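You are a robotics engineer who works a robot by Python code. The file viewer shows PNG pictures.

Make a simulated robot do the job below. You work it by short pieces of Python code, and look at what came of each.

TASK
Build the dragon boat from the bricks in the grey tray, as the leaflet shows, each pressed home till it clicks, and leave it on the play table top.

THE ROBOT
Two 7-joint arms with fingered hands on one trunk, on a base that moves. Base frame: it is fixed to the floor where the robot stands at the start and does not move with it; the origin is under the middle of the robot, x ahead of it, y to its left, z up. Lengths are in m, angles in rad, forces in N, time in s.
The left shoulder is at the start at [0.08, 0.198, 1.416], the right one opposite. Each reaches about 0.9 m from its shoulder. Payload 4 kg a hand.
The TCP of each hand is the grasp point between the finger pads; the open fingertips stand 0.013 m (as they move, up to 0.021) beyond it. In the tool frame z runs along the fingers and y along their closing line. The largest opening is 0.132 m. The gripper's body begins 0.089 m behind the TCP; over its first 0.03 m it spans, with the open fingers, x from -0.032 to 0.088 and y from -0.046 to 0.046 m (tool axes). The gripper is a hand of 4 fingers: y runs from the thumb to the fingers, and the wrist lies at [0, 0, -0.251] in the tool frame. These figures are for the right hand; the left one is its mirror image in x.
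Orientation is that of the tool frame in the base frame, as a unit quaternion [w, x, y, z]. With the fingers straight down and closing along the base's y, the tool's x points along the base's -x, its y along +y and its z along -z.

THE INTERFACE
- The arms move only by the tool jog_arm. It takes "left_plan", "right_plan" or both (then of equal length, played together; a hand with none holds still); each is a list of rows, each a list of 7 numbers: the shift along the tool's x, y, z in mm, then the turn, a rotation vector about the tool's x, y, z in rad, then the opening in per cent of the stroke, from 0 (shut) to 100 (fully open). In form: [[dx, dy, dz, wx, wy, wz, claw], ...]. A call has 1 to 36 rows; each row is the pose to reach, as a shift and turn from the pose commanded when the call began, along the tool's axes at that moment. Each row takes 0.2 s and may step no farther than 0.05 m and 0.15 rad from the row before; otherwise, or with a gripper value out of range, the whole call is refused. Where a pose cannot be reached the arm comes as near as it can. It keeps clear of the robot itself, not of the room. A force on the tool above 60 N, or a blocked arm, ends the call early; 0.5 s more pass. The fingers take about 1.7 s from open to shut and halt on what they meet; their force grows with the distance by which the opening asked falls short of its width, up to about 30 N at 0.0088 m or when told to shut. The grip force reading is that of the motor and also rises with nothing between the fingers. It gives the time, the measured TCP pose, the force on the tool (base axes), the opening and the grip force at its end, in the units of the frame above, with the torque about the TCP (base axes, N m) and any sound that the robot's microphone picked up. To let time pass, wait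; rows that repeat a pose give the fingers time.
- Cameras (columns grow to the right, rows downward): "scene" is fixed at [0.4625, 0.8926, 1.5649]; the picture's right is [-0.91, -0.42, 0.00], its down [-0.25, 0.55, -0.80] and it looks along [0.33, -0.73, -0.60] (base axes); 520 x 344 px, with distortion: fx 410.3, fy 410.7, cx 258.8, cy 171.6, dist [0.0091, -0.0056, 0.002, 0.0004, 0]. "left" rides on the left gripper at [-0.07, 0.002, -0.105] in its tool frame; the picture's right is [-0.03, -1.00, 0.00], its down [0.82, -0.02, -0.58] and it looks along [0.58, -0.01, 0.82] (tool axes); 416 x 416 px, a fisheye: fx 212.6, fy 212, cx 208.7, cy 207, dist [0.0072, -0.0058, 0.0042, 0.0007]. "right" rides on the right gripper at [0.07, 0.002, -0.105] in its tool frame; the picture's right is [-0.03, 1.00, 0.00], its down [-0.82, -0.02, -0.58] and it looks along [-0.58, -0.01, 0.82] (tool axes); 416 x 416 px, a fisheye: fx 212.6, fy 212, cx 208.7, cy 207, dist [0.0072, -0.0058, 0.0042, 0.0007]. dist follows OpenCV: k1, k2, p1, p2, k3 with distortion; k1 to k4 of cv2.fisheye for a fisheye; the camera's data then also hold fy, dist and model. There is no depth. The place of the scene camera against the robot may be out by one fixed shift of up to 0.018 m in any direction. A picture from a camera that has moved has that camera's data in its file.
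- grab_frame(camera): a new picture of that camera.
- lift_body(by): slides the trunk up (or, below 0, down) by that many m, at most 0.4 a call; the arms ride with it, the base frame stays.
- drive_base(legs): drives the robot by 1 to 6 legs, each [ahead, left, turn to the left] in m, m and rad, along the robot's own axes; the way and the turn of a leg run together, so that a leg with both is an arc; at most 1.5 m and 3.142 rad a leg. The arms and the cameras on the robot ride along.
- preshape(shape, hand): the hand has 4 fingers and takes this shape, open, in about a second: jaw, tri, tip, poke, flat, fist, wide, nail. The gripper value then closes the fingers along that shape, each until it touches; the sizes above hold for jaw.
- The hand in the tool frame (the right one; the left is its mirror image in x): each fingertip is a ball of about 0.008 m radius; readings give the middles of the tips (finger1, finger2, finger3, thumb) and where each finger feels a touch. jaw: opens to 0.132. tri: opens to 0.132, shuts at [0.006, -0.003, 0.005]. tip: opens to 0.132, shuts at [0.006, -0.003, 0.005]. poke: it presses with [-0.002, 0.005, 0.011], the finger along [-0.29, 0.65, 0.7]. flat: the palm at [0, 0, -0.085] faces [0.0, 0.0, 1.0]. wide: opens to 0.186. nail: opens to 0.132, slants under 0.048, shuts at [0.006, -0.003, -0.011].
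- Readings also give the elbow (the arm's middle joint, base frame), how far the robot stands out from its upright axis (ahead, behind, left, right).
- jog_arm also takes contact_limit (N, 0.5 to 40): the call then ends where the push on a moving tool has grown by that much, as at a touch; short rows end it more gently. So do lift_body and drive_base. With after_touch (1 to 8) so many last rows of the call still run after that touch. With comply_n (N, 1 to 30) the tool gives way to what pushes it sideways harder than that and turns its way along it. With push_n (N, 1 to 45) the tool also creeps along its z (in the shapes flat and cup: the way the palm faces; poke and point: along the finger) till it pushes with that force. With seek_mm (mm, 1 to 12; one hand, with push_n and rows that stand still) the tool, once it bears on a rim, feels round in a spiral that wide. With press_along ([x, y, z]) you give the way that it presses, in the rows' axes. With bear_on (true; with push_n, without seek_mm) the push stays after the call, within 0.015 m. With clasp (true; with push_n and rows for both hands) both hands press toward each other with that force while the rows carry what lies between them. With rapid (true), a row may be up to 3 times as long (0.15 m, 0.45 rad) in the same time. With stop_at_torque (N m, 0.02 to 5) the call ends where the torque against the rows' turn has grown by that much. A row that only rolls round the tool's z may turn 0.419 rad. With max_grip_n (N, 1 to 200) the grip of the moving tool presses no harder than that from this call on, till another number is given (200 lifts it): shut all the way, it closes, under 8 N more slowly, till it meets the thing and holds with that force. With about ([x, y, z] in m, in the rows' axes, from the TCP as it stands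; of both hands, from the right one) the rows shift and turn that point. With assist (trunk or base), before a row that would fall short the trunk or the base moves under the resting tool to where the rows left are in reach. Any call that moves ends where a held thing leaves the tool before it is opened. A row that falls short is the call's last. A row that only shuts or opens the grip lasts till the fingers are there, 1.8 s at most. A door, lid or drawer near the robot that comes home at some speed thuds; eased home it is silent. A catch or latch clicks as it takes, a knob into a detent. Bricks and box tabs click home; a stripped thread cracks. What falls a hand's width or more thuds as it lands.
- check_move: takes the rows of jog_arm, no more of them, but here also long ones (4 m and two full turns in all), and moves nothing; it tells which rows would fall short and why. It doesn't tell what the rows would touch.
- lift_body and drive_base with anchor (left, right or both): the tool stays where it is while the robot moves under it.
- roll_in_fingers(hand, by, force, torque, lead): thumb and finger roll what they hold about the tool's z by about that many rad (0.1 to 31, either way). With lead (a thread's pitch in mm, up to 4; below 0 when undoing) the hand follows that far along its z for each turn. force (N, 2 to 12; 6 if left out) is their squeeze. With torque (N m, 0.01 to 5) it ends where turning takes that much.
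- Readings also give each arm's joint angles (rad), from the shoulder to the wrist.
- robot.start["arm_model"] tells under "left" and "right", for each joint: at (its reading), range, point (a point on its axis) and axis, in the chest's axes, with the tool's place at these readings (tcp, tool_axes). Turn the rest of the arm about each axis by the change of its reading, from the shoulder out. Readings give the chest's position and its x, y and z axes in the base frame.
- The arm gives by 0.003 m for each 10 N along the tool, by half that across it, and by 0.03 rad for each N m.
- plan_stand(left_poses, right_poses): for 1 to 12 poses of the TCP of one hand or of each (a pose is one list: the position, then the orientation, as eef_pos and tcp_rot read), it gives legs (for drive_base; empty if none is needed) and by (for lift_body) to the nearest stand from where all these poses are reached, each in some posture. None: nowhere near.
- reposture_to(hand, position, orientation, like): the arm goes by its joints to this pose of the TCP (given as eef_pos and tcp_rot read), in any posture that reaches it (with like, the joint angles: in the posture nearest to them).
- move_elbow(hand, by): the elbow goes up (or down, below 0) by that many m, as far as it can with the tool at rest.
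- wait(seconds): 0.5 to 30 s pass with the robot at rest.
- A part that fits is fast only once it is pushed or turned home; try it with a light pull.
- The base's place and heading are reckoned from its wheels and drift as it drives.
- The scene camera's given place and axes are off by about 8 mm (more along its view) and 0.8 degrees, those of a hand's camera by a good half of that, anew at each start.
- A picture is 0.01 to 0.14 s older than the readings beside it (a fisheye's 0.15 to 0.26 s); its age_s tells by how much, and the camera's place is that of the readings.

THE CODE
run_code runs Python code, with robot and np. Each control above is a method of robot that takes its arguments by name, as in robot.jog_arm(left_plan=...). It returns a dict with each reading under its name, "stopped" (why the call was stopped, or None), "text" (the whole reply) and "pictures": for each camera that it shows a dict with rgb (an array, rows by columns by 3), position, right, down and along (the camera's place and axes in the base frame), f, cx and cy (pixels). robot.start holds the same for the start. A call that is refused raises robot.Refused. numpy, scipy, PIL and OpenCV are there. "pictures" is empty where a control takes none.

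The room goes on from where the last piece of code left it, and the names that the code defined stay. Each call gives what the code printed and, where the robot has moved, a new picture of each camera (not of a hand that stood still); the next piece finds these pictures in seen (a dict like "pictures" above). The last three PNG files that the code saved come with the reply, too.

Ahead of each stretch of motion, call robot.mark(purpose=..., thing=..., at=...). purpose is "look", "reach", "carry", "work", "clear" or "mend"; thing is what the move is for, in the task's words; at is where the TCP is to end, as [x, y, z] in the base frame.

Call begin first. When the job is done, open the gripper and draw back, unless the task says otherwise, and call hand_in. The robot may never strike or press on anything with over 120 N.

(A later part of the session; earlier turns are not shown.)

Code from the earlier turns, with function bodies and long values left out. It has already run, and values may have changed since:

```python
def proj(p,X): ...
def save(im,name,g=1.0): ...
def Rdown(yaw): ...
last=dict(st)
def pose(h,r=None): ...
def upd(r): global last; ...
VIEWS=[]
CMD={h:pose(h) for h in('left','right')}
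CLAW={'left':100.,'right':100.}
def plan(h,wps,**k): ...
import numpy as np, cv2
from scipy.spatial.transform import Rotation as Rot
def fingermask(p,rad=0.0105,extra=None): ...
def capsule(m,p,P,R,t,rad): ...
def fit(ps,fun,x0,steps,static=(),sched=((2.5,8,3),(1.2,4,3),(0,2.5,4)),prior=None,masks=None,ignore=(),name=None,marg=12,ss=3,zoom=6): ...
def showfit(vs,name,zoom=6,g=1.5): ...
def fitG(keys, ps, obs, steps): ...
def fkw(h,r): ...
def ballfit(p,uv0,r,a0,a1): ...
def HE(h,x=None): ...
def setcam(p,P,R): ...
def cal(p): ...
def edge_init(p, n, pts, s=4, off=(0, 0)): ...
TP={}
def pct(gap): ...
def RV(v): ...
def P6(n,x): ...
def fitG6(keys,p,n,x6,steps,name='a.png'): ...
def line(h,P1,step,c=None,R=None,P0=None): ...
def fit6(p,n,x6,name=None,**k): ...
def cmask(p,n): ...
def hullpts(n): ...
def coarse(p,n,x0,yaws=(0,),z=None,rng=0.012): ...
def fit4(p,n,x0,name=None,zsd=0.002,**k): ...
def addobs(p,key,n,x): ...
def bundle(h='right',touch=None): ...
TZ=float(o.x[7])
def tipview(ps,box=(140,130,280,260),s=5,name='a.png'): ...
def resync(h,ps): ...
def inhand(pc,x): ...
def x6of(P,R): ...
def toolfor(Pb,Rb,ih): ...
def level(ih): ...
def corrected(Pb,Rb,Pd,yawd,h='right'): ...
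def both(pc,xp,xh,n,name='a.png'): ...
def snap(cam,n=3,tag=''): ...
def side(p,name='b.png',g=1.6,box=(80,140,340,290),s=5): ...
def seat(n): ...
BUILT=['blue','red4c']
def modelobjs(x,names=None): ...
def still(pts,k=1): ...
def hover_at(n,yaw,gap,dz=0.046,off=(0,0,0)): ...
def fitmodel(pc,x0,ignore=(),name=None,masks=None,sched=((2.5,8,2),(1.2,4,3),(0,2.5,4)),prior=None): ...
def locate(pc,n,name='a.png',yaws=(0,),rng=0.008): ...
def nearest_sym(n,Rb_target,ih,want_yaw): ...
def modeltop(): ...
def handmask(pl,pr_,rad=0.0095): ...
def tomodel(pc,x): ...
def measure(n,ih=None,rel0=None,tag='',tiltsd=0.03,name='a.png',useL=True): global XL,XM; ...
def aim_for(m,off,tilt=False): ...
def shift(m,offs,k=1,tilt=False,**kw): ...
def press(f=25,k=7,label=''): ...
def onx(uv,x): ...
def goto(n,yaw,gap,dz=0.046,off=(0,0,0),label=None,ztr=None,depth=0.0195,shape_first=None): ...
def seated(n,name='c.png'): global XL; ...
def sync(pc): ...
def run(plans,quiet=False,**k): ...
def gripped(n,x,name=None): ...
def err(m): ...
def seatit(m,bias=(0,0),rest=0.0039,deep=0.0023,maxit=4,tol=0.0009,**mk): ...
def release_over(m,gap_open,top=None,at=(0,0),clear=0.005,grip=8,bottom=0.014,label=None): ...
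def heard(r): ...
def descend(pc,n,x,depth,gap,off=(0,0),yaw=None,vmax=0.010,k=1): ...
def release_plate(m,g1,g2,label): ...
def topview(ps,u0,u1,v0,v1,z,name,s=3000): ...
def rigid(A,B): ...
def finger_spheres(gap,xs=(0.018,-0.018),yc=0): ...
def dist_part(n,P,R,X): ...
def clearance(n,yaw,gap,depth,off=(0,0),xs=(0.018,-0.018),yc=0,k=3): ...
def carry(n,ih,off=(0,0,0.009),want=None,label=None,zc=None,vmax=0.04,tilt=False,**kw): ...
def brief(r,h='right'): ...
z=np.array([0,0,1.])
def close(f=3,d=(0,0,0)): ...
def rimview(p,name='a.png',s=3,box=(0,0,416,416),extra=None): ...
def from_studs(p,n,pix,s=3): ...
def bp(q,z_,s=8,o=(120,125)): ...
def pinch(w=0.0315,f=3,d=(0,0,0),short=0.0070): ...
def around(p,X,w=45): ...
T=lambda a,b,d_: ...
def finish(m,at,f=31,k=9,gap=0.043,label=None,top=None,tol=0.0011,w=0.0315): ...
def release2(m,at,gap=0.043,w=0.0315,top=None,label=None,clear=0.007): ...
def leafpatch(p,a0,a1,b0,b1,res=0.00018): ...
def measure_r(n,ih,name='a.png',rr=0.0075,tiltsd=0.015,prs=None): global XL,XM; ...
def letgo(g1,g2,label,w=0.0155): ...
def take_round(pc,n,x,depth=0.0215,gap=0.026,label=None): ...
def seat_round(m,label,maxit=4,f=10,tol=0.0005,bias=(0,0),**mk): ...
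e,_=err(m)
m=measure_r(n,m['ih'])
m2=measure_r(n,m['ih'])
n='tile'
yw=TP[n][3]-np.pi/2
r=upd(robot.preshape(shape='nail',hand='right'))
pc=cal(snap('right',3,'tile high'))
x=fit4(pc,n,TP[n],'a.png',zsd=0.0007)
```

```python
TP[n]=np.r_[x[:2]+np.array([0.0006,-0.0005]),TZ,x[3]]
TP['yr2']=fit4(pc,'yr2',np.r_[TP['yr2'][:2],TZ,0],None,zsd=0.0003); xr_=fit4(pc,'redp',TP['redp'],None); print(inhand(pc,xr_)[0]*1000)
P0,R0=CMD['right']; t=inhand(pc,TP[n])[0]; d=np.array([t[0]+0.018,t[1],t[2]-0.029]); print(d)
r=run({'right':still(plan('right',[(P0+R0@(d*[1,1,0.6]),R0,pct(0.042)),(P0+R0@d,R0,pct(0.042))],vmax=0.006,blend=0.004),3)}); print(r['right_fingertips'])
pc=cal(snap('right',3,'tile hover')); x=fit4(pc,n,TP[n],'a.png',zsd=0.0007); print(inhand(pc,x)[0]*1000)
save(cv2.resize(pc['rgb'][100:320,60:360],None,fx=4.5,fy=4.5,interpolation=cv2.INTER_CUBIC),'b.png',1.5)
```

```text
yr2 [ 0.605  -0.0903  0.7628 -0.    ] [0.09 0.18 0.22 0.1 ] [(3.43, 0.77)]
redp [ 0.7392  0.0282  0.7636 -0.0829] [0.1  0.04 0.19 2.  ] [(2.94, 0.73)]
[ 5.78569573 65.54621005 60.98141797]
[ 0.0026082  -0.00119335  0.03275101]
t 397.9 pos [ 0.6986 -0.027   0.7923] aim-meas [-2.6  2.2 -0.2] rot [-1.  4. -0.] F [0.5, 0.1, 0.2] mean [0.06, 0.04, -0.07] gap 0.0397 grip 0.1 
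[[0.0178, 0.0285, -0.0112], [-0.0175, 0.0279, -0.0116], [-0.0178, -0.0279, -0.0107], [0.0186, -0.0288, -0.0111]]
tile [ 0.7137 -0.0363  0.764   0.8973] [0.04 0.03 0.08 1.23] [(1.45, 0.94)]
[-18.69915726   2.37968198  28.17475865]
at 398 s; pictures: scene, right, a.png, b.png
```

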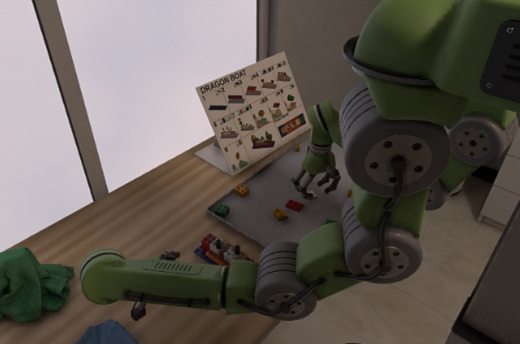

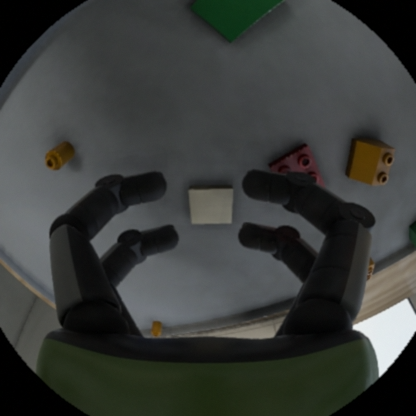

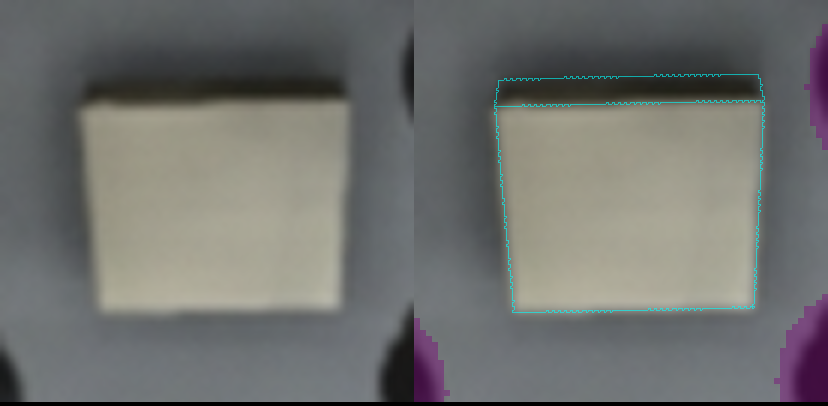

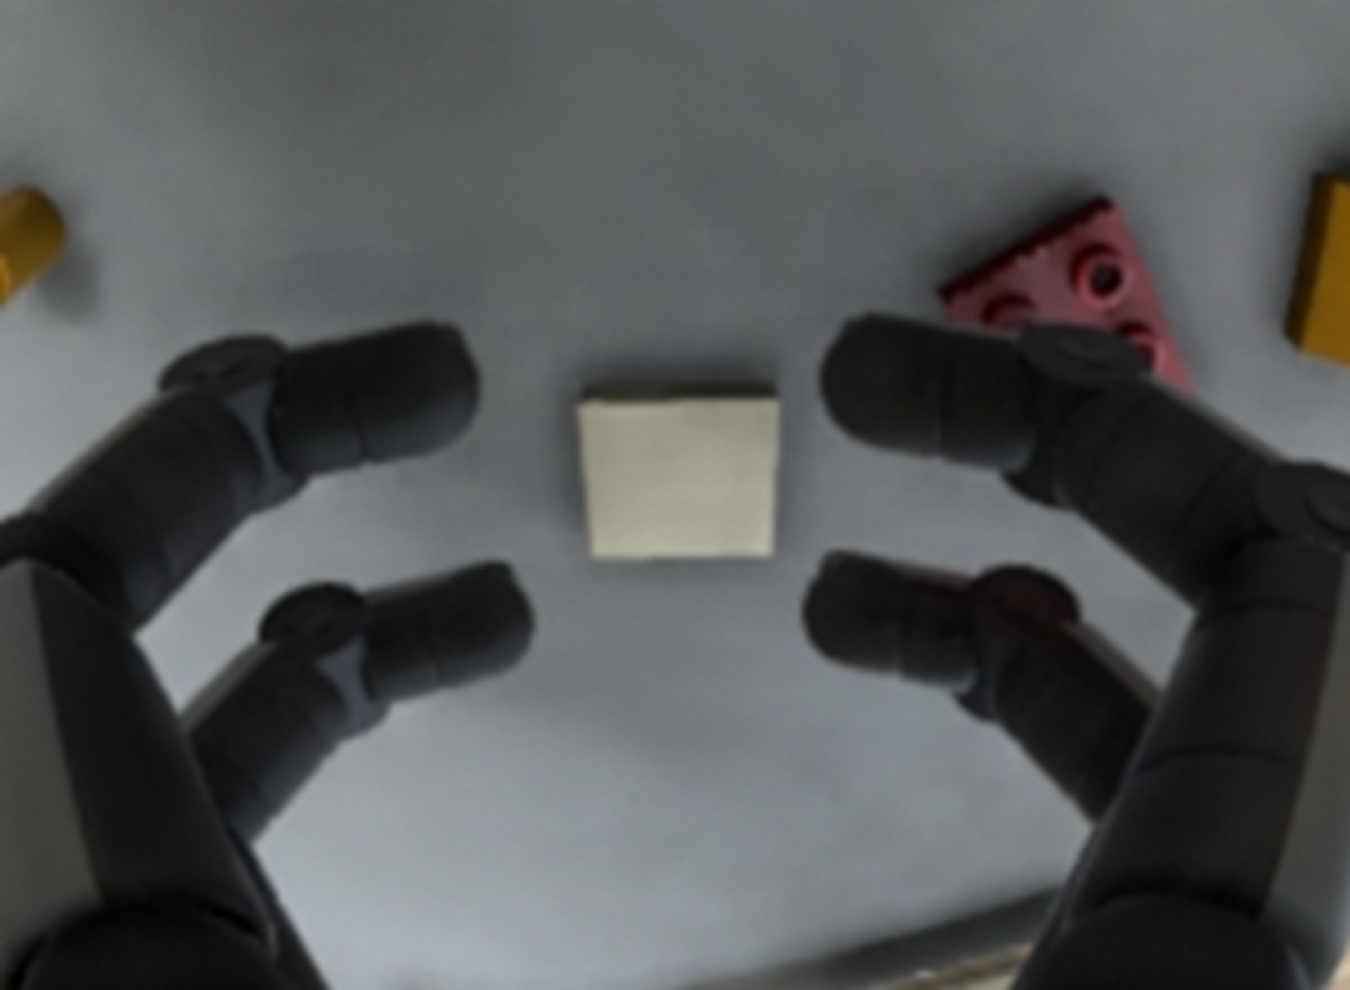

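```python
P0,R0=CMD['right']; Pm,Rm=pc['tool']; c=CLAW['right']; y0=np.arctan2(-R0[1,0],-R0[0,0]); y1=x[3]
C0=np.array([x[0]+0.0003,x[1]-0.0003,0]); dP=(P0-Pm)*0.6; pts=[]
for s_,h_ in zip(np.r_[0.05,np.linspace(0.13,0.94,10),0.99,1,1],[29,29,28,28,27,27,26,25,24,22,19,14,9,5]):
    R=Rdown(y0+(y1-y0)*s_); P=C0+R@np.array([0.018,0,0])+dP; P[2]=TZ+h_/1000; pts.append((P,R,c))
robot.mark(purpose='reach',thing='cream 2x2 tile',at=list(map(float,pts[-1][0]-[0,0,0.006])))
r=run({'right':still(pts,2)})
pc2=cal(snap('right',3,'tile down')); x2=fit4(pc2,n,x,'a.png',zsd=0.0007); print(inhand(pc2,x2)[0]*1000,Rot.from_matrix(inhand(pc2,x2)[1]).as_euler('xyz'))
save(cv2.resize(pc2['rgb'][100:320,60:360],None,fx=4.5,fy=4.5,interpolation=cv2.INTER_CUBIC),'b.png',1.5)
```

```text
t 401.2 pos [ 0.7026 -0.052   0.7686] aim-meas [-0.7  2.4 -0.8] rot [-4.  0. -0.] F [-0.8, 0.6, 0.7] mean [0.22, -0.12, 0.05] gap 0.0405 grip 0.0 
tile [ 0.7135 -0.0379  0.7646  0.9012] [0.03 0.04 0.06 1.2 ] [(1.44, 0.91)]
[-17.2162804    0.62746696   4.44424776] [ 3.13893548 -0.00444605  3.13804031]
at 401 s; pictures: scene, right, a.png, b.png
```

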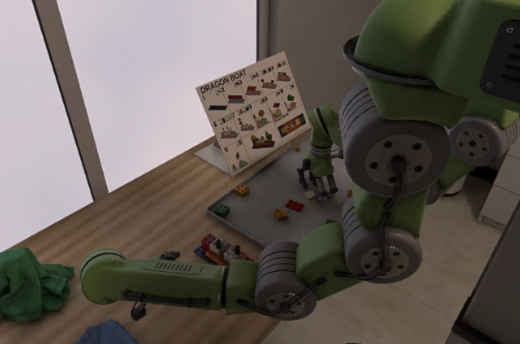

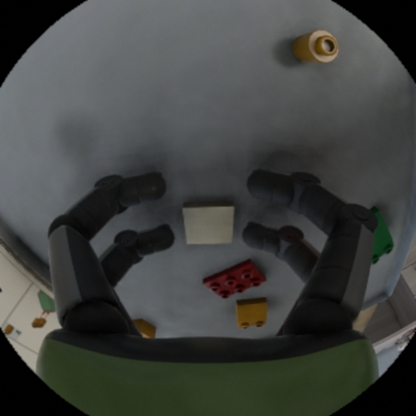

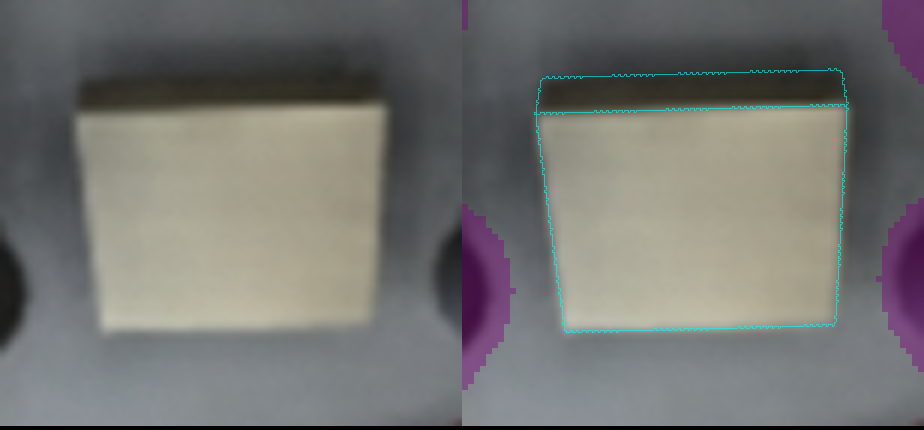

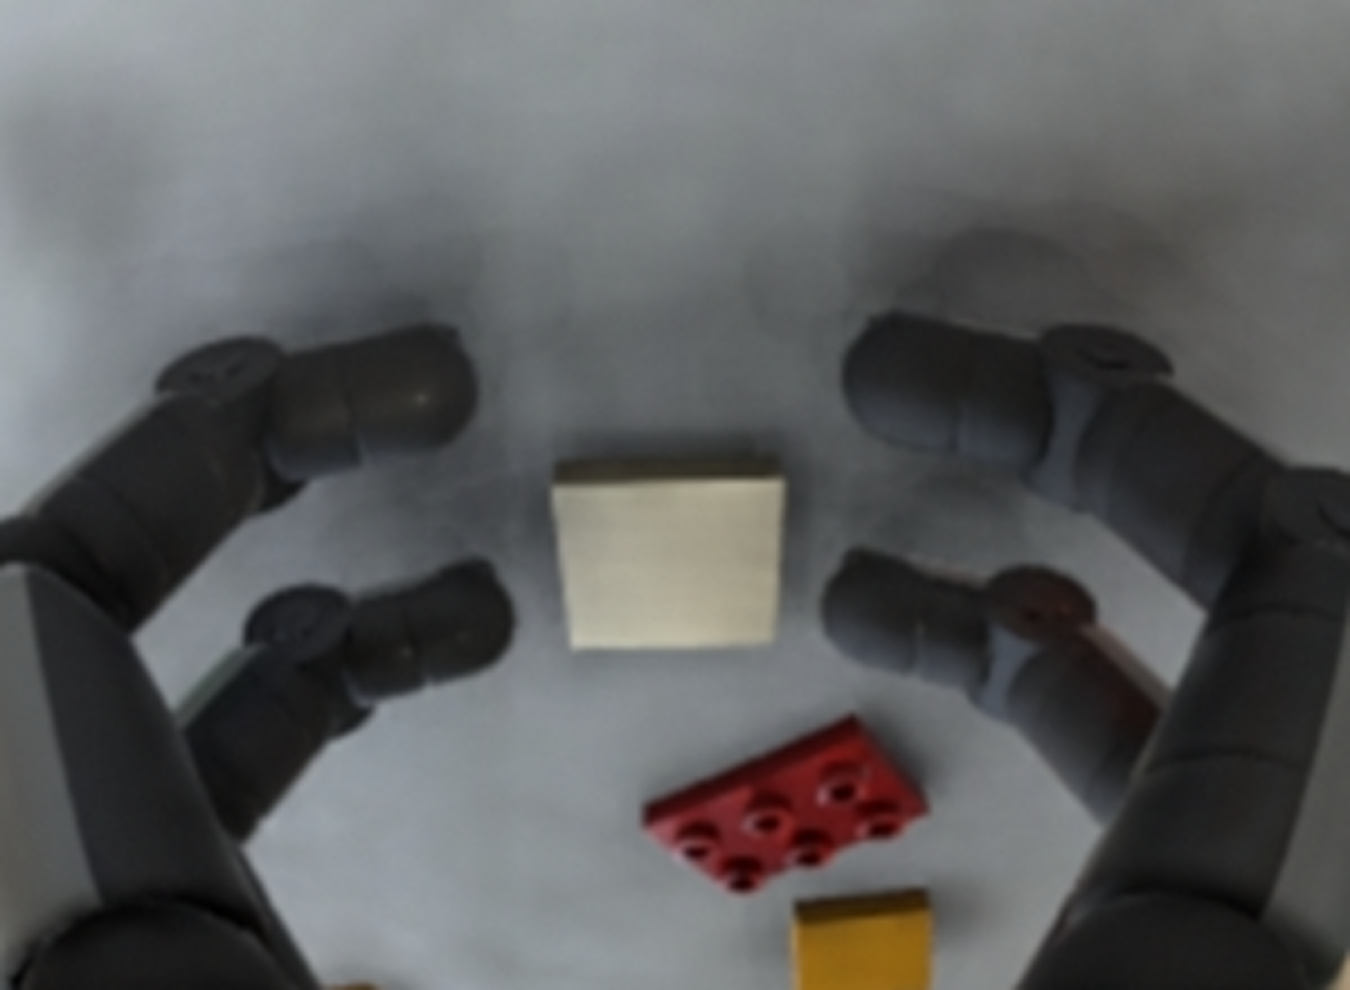

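```python
P0,R0=CMD['right']; c=CLAW['right']
r=run({'right':[(P0,R0,c)]*5},push_n=3)
pcx=cal(snap('right',3,'tile floor')); xx=fit4(pcx,n,x2,None,zsd=0.0007); t=inhand(pcx,xx)[0]; print(t*1000)
if abs(t[1])<0.003 and r['right_force'][2]>1.5:
    P0,R0=CMD['right']; r=run({'right':[(P0,R0,0)]*2},push_n=3,max_grip_n=5); print(r['right_fingertips'])
    ih=gripped(n,xx,'a.png'); print(Rot.from_matrix(ih[1]).as_euler('xyz'))
    save(cv2.resize(VIEWS[-1]['rgb'][140:280,120:300],None,fx=7,fy=7,interpolation=cv2.INTER_CUBIC),'b.png',1.5)
```

```text
t 402.6 pos [ 0.7033 -0.0532  0.7636] aim-meas [-1.4  3.6  4.2] rot [-5.  2. -0.] F [0.6, 0.1, -0.7] mean [0.03, -0.25, -0.05] gap 0.0405 grip 0.1 
tile [ 0.7133 -0.0383  0.7631  0.9017] [0.03 0.04 0.07 1.2 ] [(1.48, 0.86)]
[-17.06459556   1.31549325   0.09132921]
at 403 s; pictures: scene, right
```

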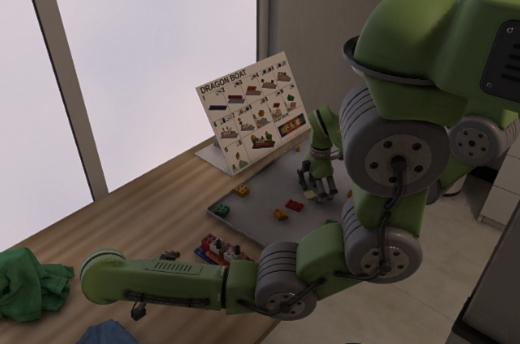

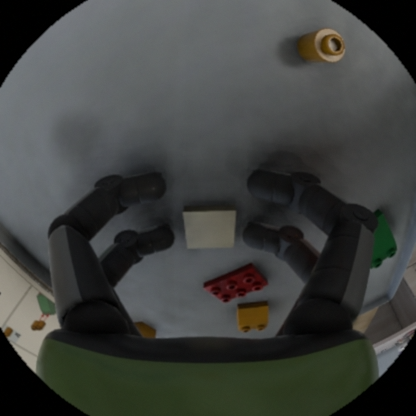

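```python
P0,R0=CMD['right']; c=CLAW['right']; P1=P0+R0@np.array([0,0.0005,0.001])
r=run({'right':[(P1,R0,c)]*5},push_n=3)
pcx=cal(snap('right',3,'tile floor')); xx=fit4(pcx,n,xx,None,zsd=0.0007); t=inhand(pcx,xx)[0]; print(t*1000)
if abs(t[1])<0.003 and r['right_force'][2]>1.2:
    P0,R0=CMD['right']; r=run({'right':[(P0,R0,0)]*2},push_n=3,max_grip_n=5); print(r['right_fingertips'])
    ih=gripped(n,xx,'a.png'); print(Rot.from_matrix(ih[1]).as_euler('xyz'))
    save(cv2.resize(VIEWS[-1]['rgb'][140:280,120:300],None,fx=7,fy=7,interpolation=cv2.INTER_CUBIC),'b.png',1.5)
```

```text
t 403.8 pos [ 0.7025 -0.0518  0.7619] aim-meas [-1.   2.5  0.7] rot [-3.  1.  1.] F [-0.7, -0.9, 5.2] mean [-0.56, -0.8, 3.45] gap 0.0414 grip 0.1 
   | right_touch: [[0.0204, 0.0246, -0.0025], [-0.0149, 0.0247, -0.0024], [-0.0169, -0.0249, -0.0025], -]
tile [ 0.7135 -0.0372  0.7648  0.8942] [0.03 0.03 0.05 1.05] [(1.32, 0.89)]
[-16.8226647    0.76632782  -3.29441028]
t 404.9 pos [ 0.7026 -0.0514  0.7615] aim-meas [-1.1  2.1 -2.1] rot [-3.  1. -0.] F [-1.3, 0.0, 3.5] mean [0.05, -0.32, 2.07] gap 0.0255 grip 0.0 
   | right_touch: [-, [-0.0169, 0.0179, -0.0055], [-0.0171, -0.0171, -0.0047], [0.0193, -0.0188, -0.0035]]
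[[0.0179, 0.0156, -0.011], [-0.0173, 0.023, -0.0113], [-0.018, -0.0226, -0.0109], [0.0188, -0.0187, -0.0109]]
tile [ 0.7141 -0.0375  0.7641  0.8908 -0.0112 -0.0122] [0.07 0.08 0.1  1.86 1.89 2.15] [(1.32, 0.85)]
   in hand [-16.6  -0.1  -3. ]
[ 3.12380249 -0.00462721 -3.13460474]
at 405 s; pictures: scene, right, a.png, b.png
```

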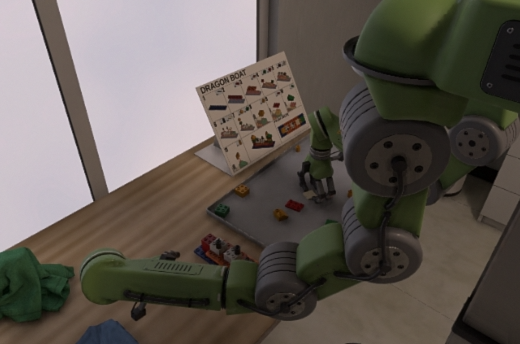

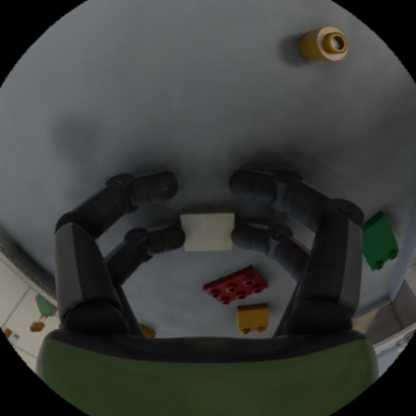

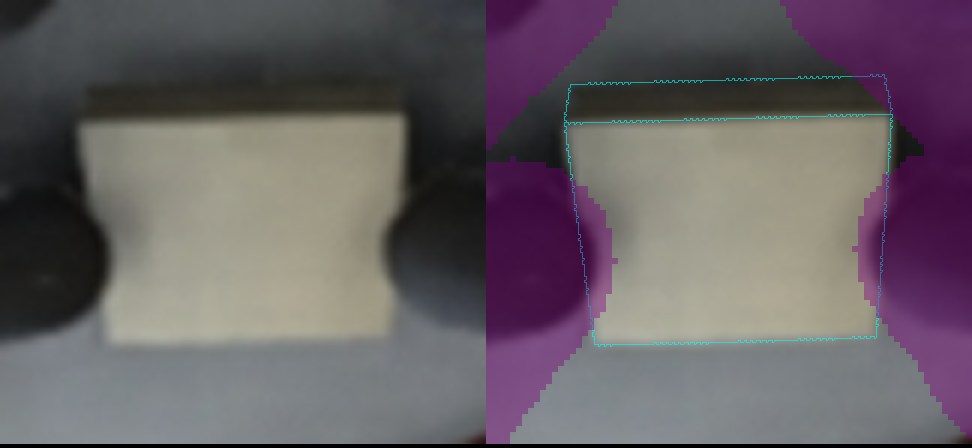

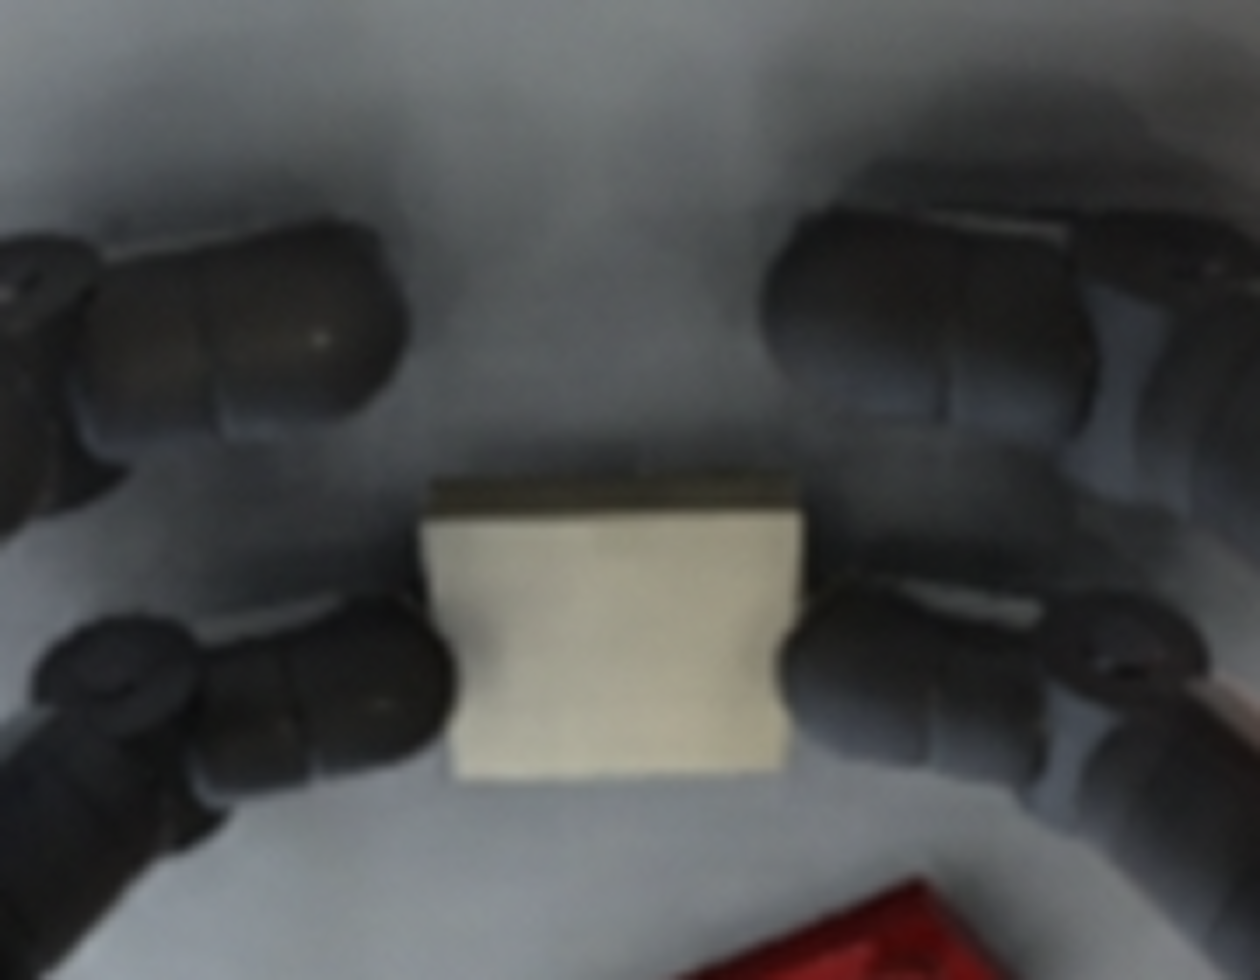

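```python
P0,R0=CMD['right']; r=run({'right':[(P0,R0,0)]*3},push_n=2,max_grip_n=5); print(r['right_fingertips'])
ih=gripped(n,xx,'a.png'); print(Rot.from_matrix(ih[1]).as_euler('xyz'))
save(cv2.resize(VIEWS[-1]['rgb'][140:280,120:300],None,fx=7,fy=7,interpolation=cv2.INTER_CUBIC),'b.png',1.5)
```

```text
t 406.0 pos [ 0.7027 -0.0517  0.7615] aim-meas [-1.2  2.4 -1.7] rot [-3.  1. -0.] F [-0.1, -0.1, 1.5] mean [0.0, 0.34, 1.99] gap 0.0141 grip 0.1 
   | right_touch: [-, [-0.0167, 0.0172, -0.0062], [-0.0168, -0.0165, -0.005], [0.0191, -0.0073, -0.0072]]
[[0.018, 0.0044, -0.0112], [-0.0173, 0.023, -0.0113], [-0.018, -0.0226, -0.0109], [0.0187, -0.0102, -0.0115]]
tile [ 0.7121 -0.0386  0.7667  0.882  -0.0243  0.0172] [0.1  0.1  0.13 2.18 2.01 2.5 ] [(0.97, 0.87)]
   in hand [-14.7   1.   -5.5]
[ 3.13796054 -0.03293153 -3.12562417]
at 406 s; pictures: scene, right, a.png, b.png
```

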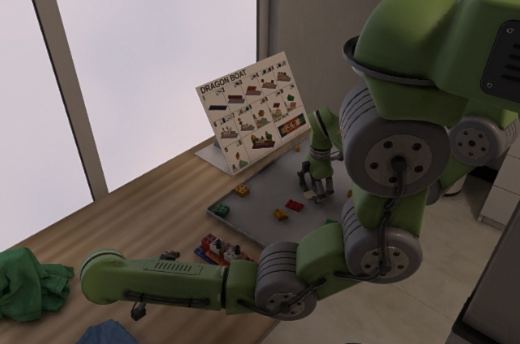

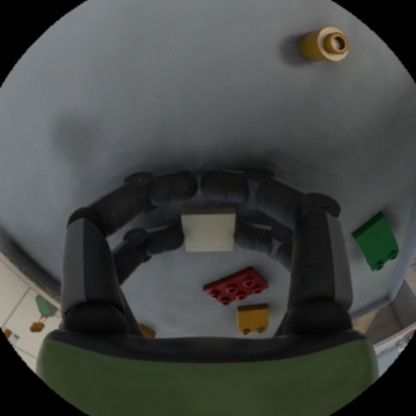

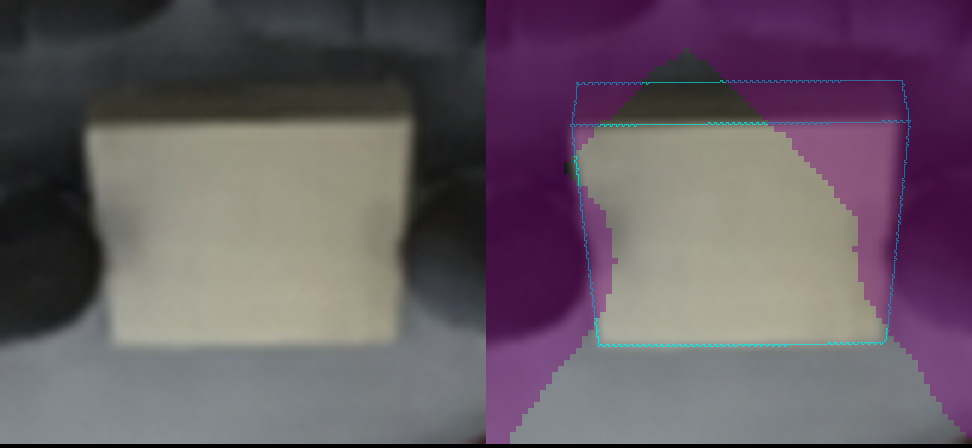

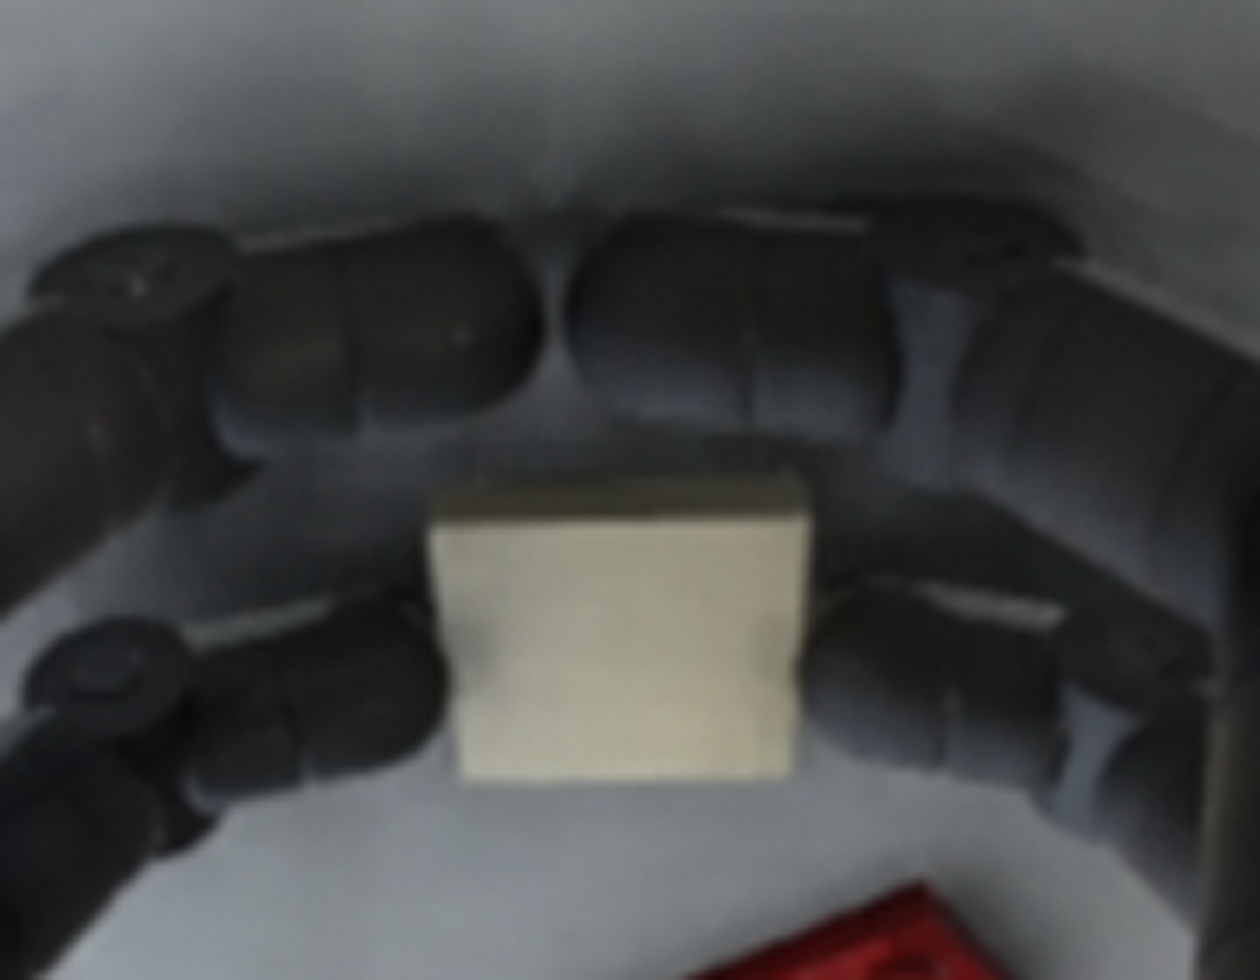

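```python
P0,R0=CMD['right']; robot.mark(purpose='carry',thing='cream 2x2 tile',at=[0.73,0.322,0.812])
r=run({'right':[(P0,R0,0)]*2},max_grip_n=5); print(r['right_fingertips'])
r=run({'right':still([(P0+z*d_,R0,0) for d_ in(0.002,0.006,0.011)],2)},max_grip_n=5); print(r['right_fingertips'])
pc=cal(snap('right',3,'tile lifted'))
save(cv2.resize(pc['rgb'][140:280,120:300],None,fx=7,fy=7,interpolation=cv2.INTER_CUBIC),'b.png',1.5)
```

```text
t 406.9 pos [ 0.7043 -0.0519  0.7616] aim-meas [-2.8  2.6 -0.1] rot [-2. -1. -0.] F [1.3, -0.4, 3.6] mean [0.67, -0.19, 2.22] gap 0.0097 grip 3.7 
[[0.0187, 0.006, -0.0107], [-0.0173, 0.023, -0.0113], [-0.018, -0.0226, -0.0109], [0.019, -0.0063, -0.0092]]
t 407.8 pos [ 0.7036 -0.0516  0.7636] aim-meas [-2.1  2.3  8.9] rot [-4.  3. -0.] F [-1.4, 0.2, 4.5] mean None gap 0.0104 grip 4.6 STOPPED stopped in row 3 (right hand): the held thing left the tool; the commanded pose is now the measured one
   | right_touch: [-, [-0.0188, 0.0172, -0.0063], [-0.018, -0.0149, -0.0065], -]
   | stopped in row 3 (right hand): the held thing left the tool; the commanded pose is now the measured one
[[0.0183, 0.0045, -0.0109], [-0.0175, 0.022, -0.012], [-0.0177, -0.0192, -0.0127], [0.0189, -0.0081, -0.0111]]
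at 409 s; pictures: scene, right, b.png
```

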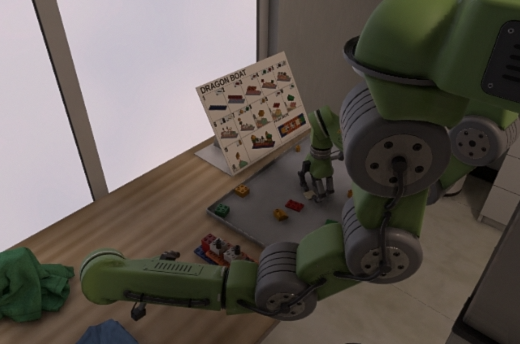

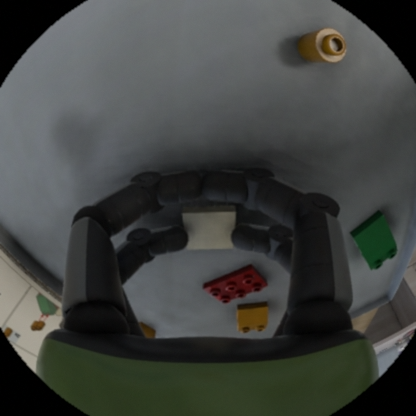

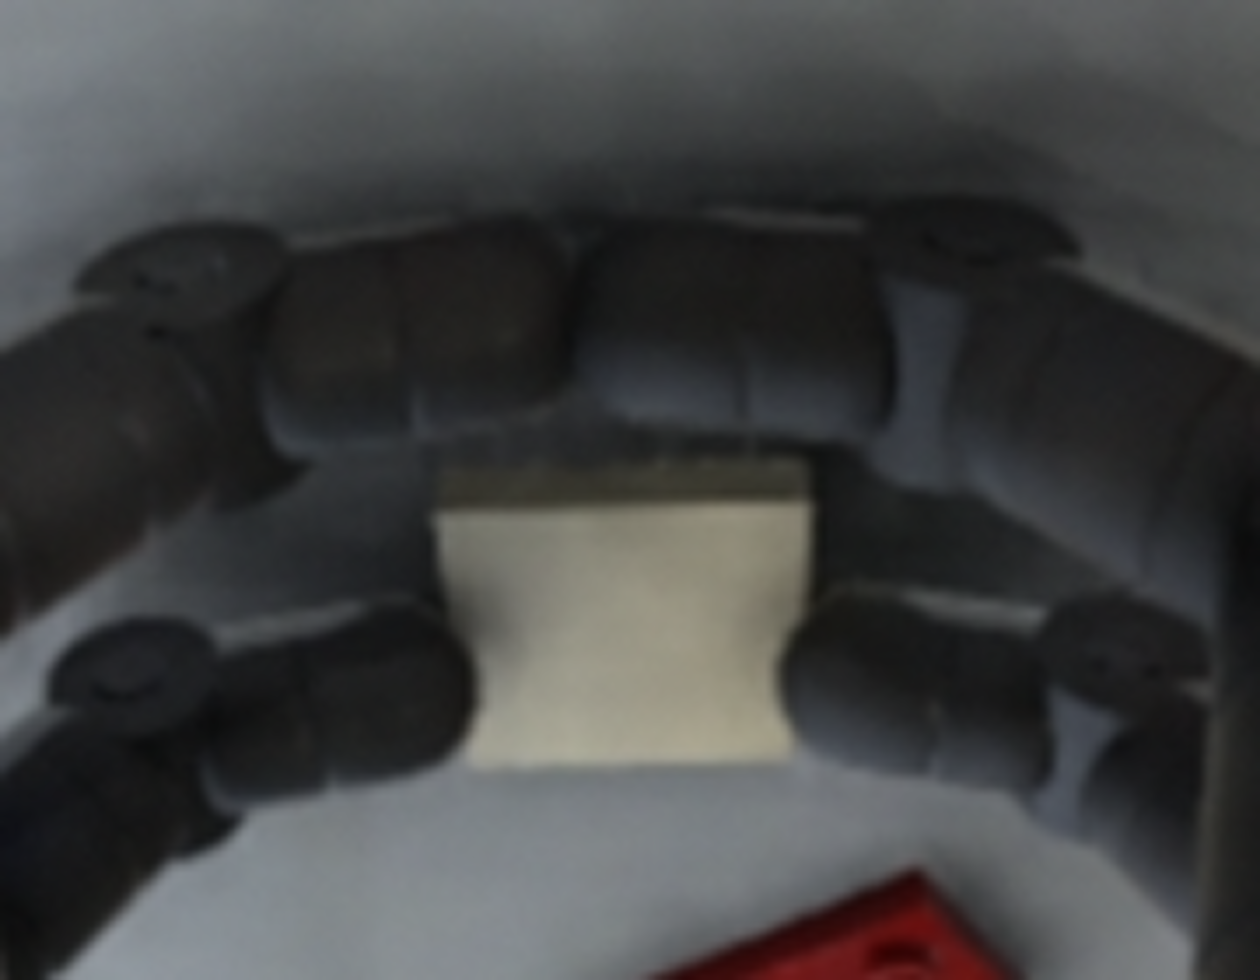

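```python
sync(pc); P0,R0=CMD['right']; CMD['right']=(np.array(last['right_eef_pos']),pose('right')[1]); P0,R0=CMD['right']
robot.mark(purpose='mend',thing='cream 2x2 tile',at=list(map(float,P0-z*0.002)))
r=run({'right':[(P0-z*0.0015,R0,0)]*4},push_n=5,max_grip_n=5); print(r['right_fingertips'])
pc=cal(snap('right',3,'tile regrip'))
save(cv2.resize(pc['rgb'][140:280,120:300],None,fx=7,fy=7,interpolation=cv2.INTER_CUBIC),'b.png',1.5)
```

```text
t 410.6 pos [ 0.7038 -0.0517  0.7634] aim-meas [-0.2  0.1 -1.3] rot [-4.  0. -0.] F [-1.6, 0.8, 5.1] mean [-1.48, 0.74, 5.63] gap 0.0104 grip 4.9 
   | right_touch: [-, [-0.0178, 0.0168, -0.0063], [-0.0177, -0.015, -0.0056], -]
[[0.0183, 0.0045, -0.0109], [-0.0175, 0.022, -0.012], [-0.0177, -0.0192, -0.0127], [0.0189, -0.0081, -0.0111]]
at 412 s; pictures: scene, b.png
```

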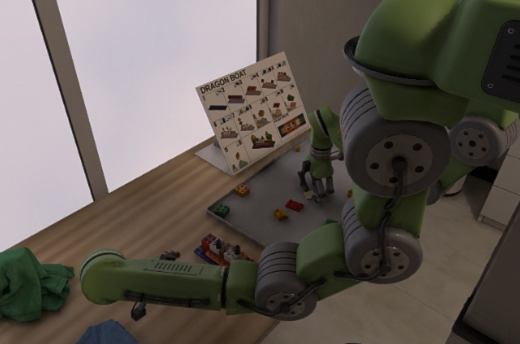

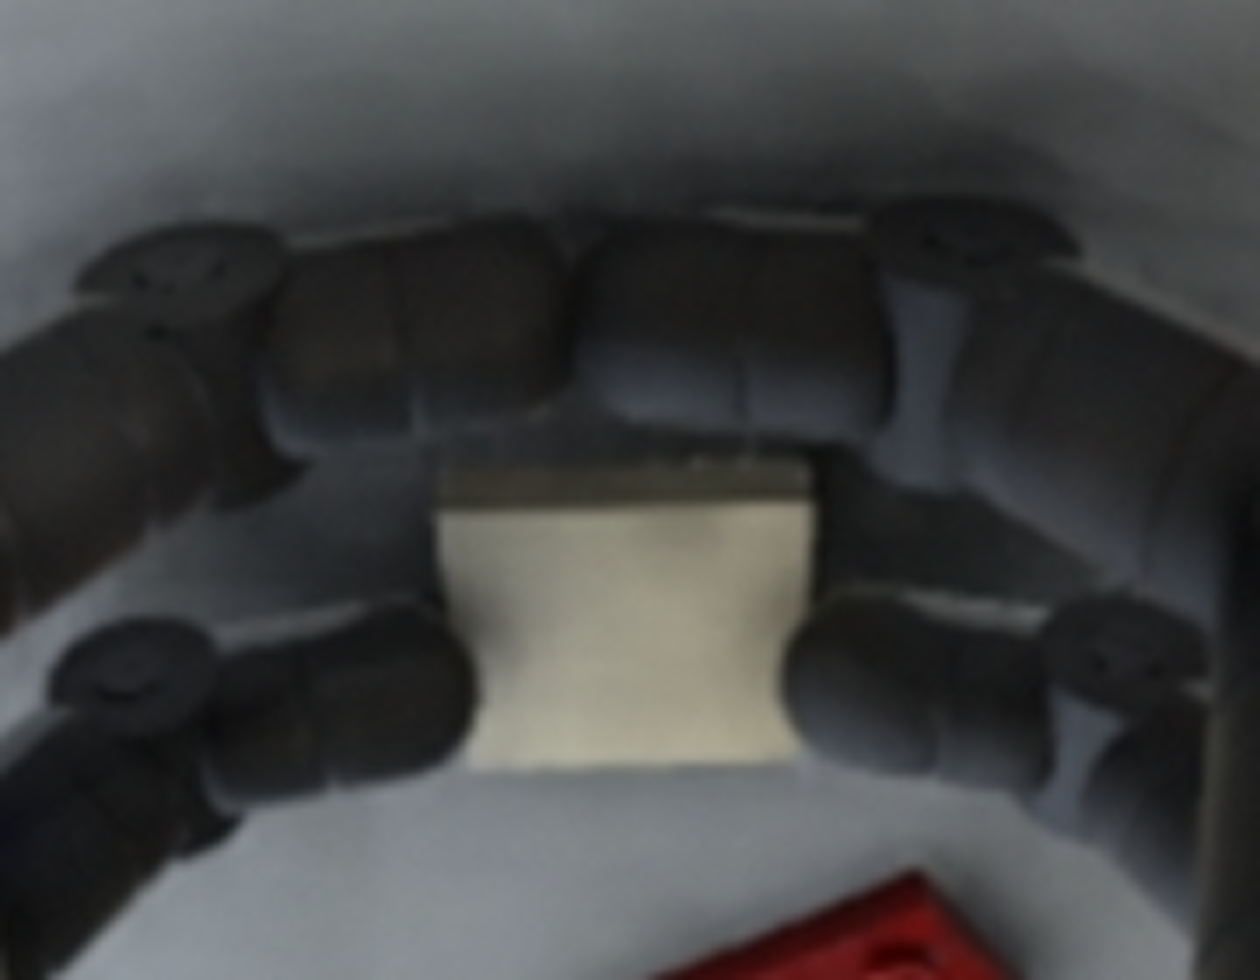

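```python
P0,R0=CMD['right']; robot.mark(purpose='carry',thing='cream 2x2 tile',at=[0.73,0.322,0.812])
r=run({'right':still([(P0+z*d_,R0,0) for d_ in(0.002,0.004,0.008,0.013)],2)},max_grip_n=5); print(r['right_fingertips'])
pc=cal(snap('right',3,'tile lifted'))
save(cv2.resize(pc['rgb'][140:280,120:300],None,fx=7,fy=7,interpolation=cv2.INTER_CUBIC),'b.png',1.5)
```

```text
t 414.4 pos [ 0.7037 -0.0501  0.7739] aim-meas [-0.1 -1.5  0. ] rot [ 2. -4. -0.] F [-0.1, 1.4, -0.3] mean [-0.03, -0.26, 0.3] gap 0.0102 grip 5.0 
   | right_touch: [-, [-0.0179, 0.0159, -0.0042], [-0.0186, -0.0146, -0.0039], -]
[[0.0183, 0.0045, -0.0109], [-0.0178, 0.0211, -0.012], [-0.0177, -0.0192, -0.0127], [0.0189, -0.0081, -0.0111]]
at 416 s; pictures: scene, right, b.png
```

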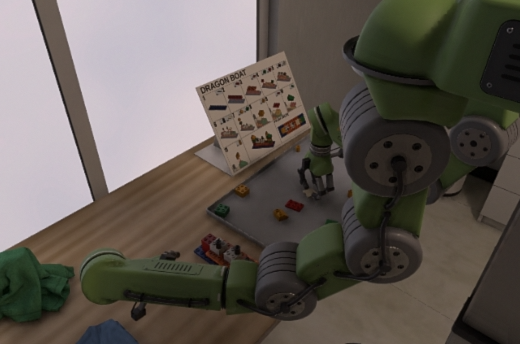

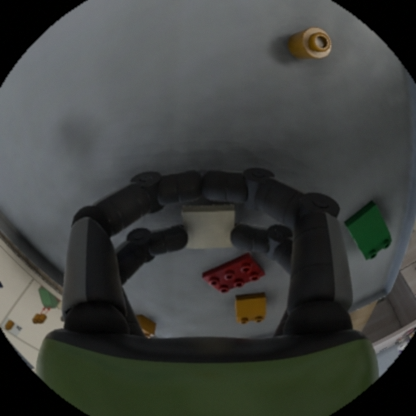

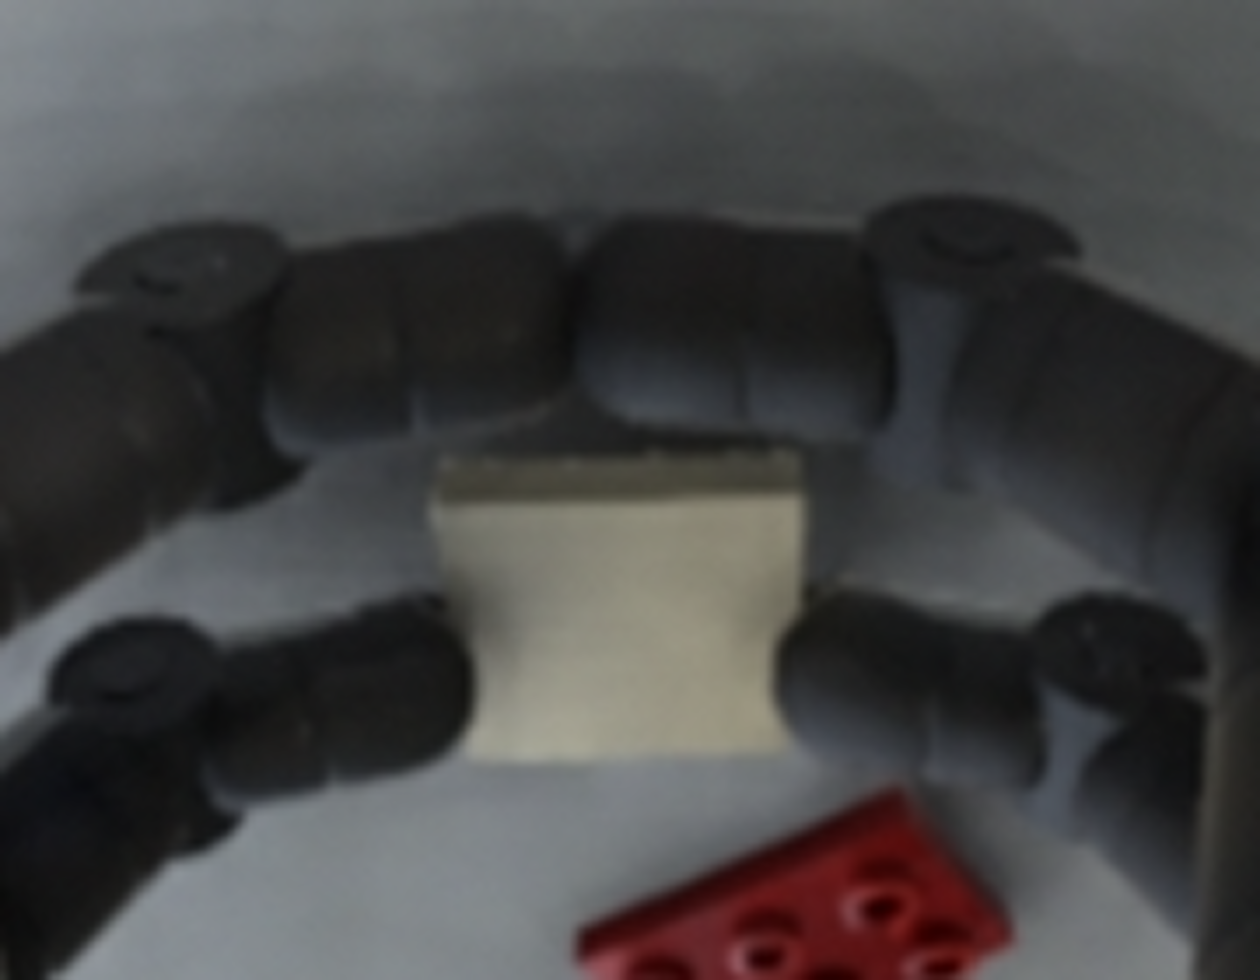

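```python
if 'capsule0' not in globals(): capsule0=capsule
def capsule(m,p,P,R,t,rad):
    t=np.array(t)
    if t[2]>-0.005: return capsule0(m,p,P,R,t,rad)
    sg=np.sign(t[1]) if abs(t[1])>0.003 else 1
    j=t+np.array([0,sg*0.0215,-0.0045]); k_=np.array([t[0],sg*(abs(t[1])+np.interp(abs(t[1]),[0.006,0.028],[0.044,0.040])),-0.045]); b=np.array([t[0],sg*0.035,-0.09])
    for a_,b_,r0,r1 in((t,j,rad-0.0012,rad+0.001),(j,k_,rad+0.002,rad+0.003),(k_,b,rad+0.003,rad+0.003)):
        for s in np.linspace(0,1,12):
            X=P+R@(a_+(b_-a_)*s); dd=np.linalg.norm(X-p['position']); uv=np.ravel(proj(p,X)); rr=p['f']*np.arcsin(min(0.9,(r0+(r1-r0)*s)/dd))
            cv2.circle(m,(int(round(uv[0]*16)),int(round(uv[1]*16))),int(rr*16),1,-1,cv2.LINE_8,4)
mm=fingermask(pc); im=np.clip(pc['rgb']*1.5,0,255).astype(np.uint8).copy(); im[mm]=im[mm]//2+np.array([60,0,60],np.uint8); save(cv2.resize(im[120:340,60:360],None,fx=4,fy=4,interpolation=cv2.INTER_NEAREST),'b.png')
P_,R_=pc['tool']; x0=np.r_[P_+R_@np.array([-0.017,0.0008,0.0005]),0.89,0,0]
xh=fit6(pc,n,x0,'a.png',prior=(x0,[.01,.01,.01,.2,.05,.05])); ih=inhand(pc,xh); print(ih[0]*1000,Rot.from_matrix(ih[1]).as_euler('xyz'))
```

```text
tile [ 0.7152 -0.0345  0.7724  0.8968 -0.0026 -0.0147] [0.11 0.12 0.16 3.92 3.66 4.28] [(1.46, 0.65)]
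[-18.24617719   0.72369373   1.01860425] [3.12644689 0.00537714 3.1410735 ]
at 416 s; pictures: b.png, a.png
```

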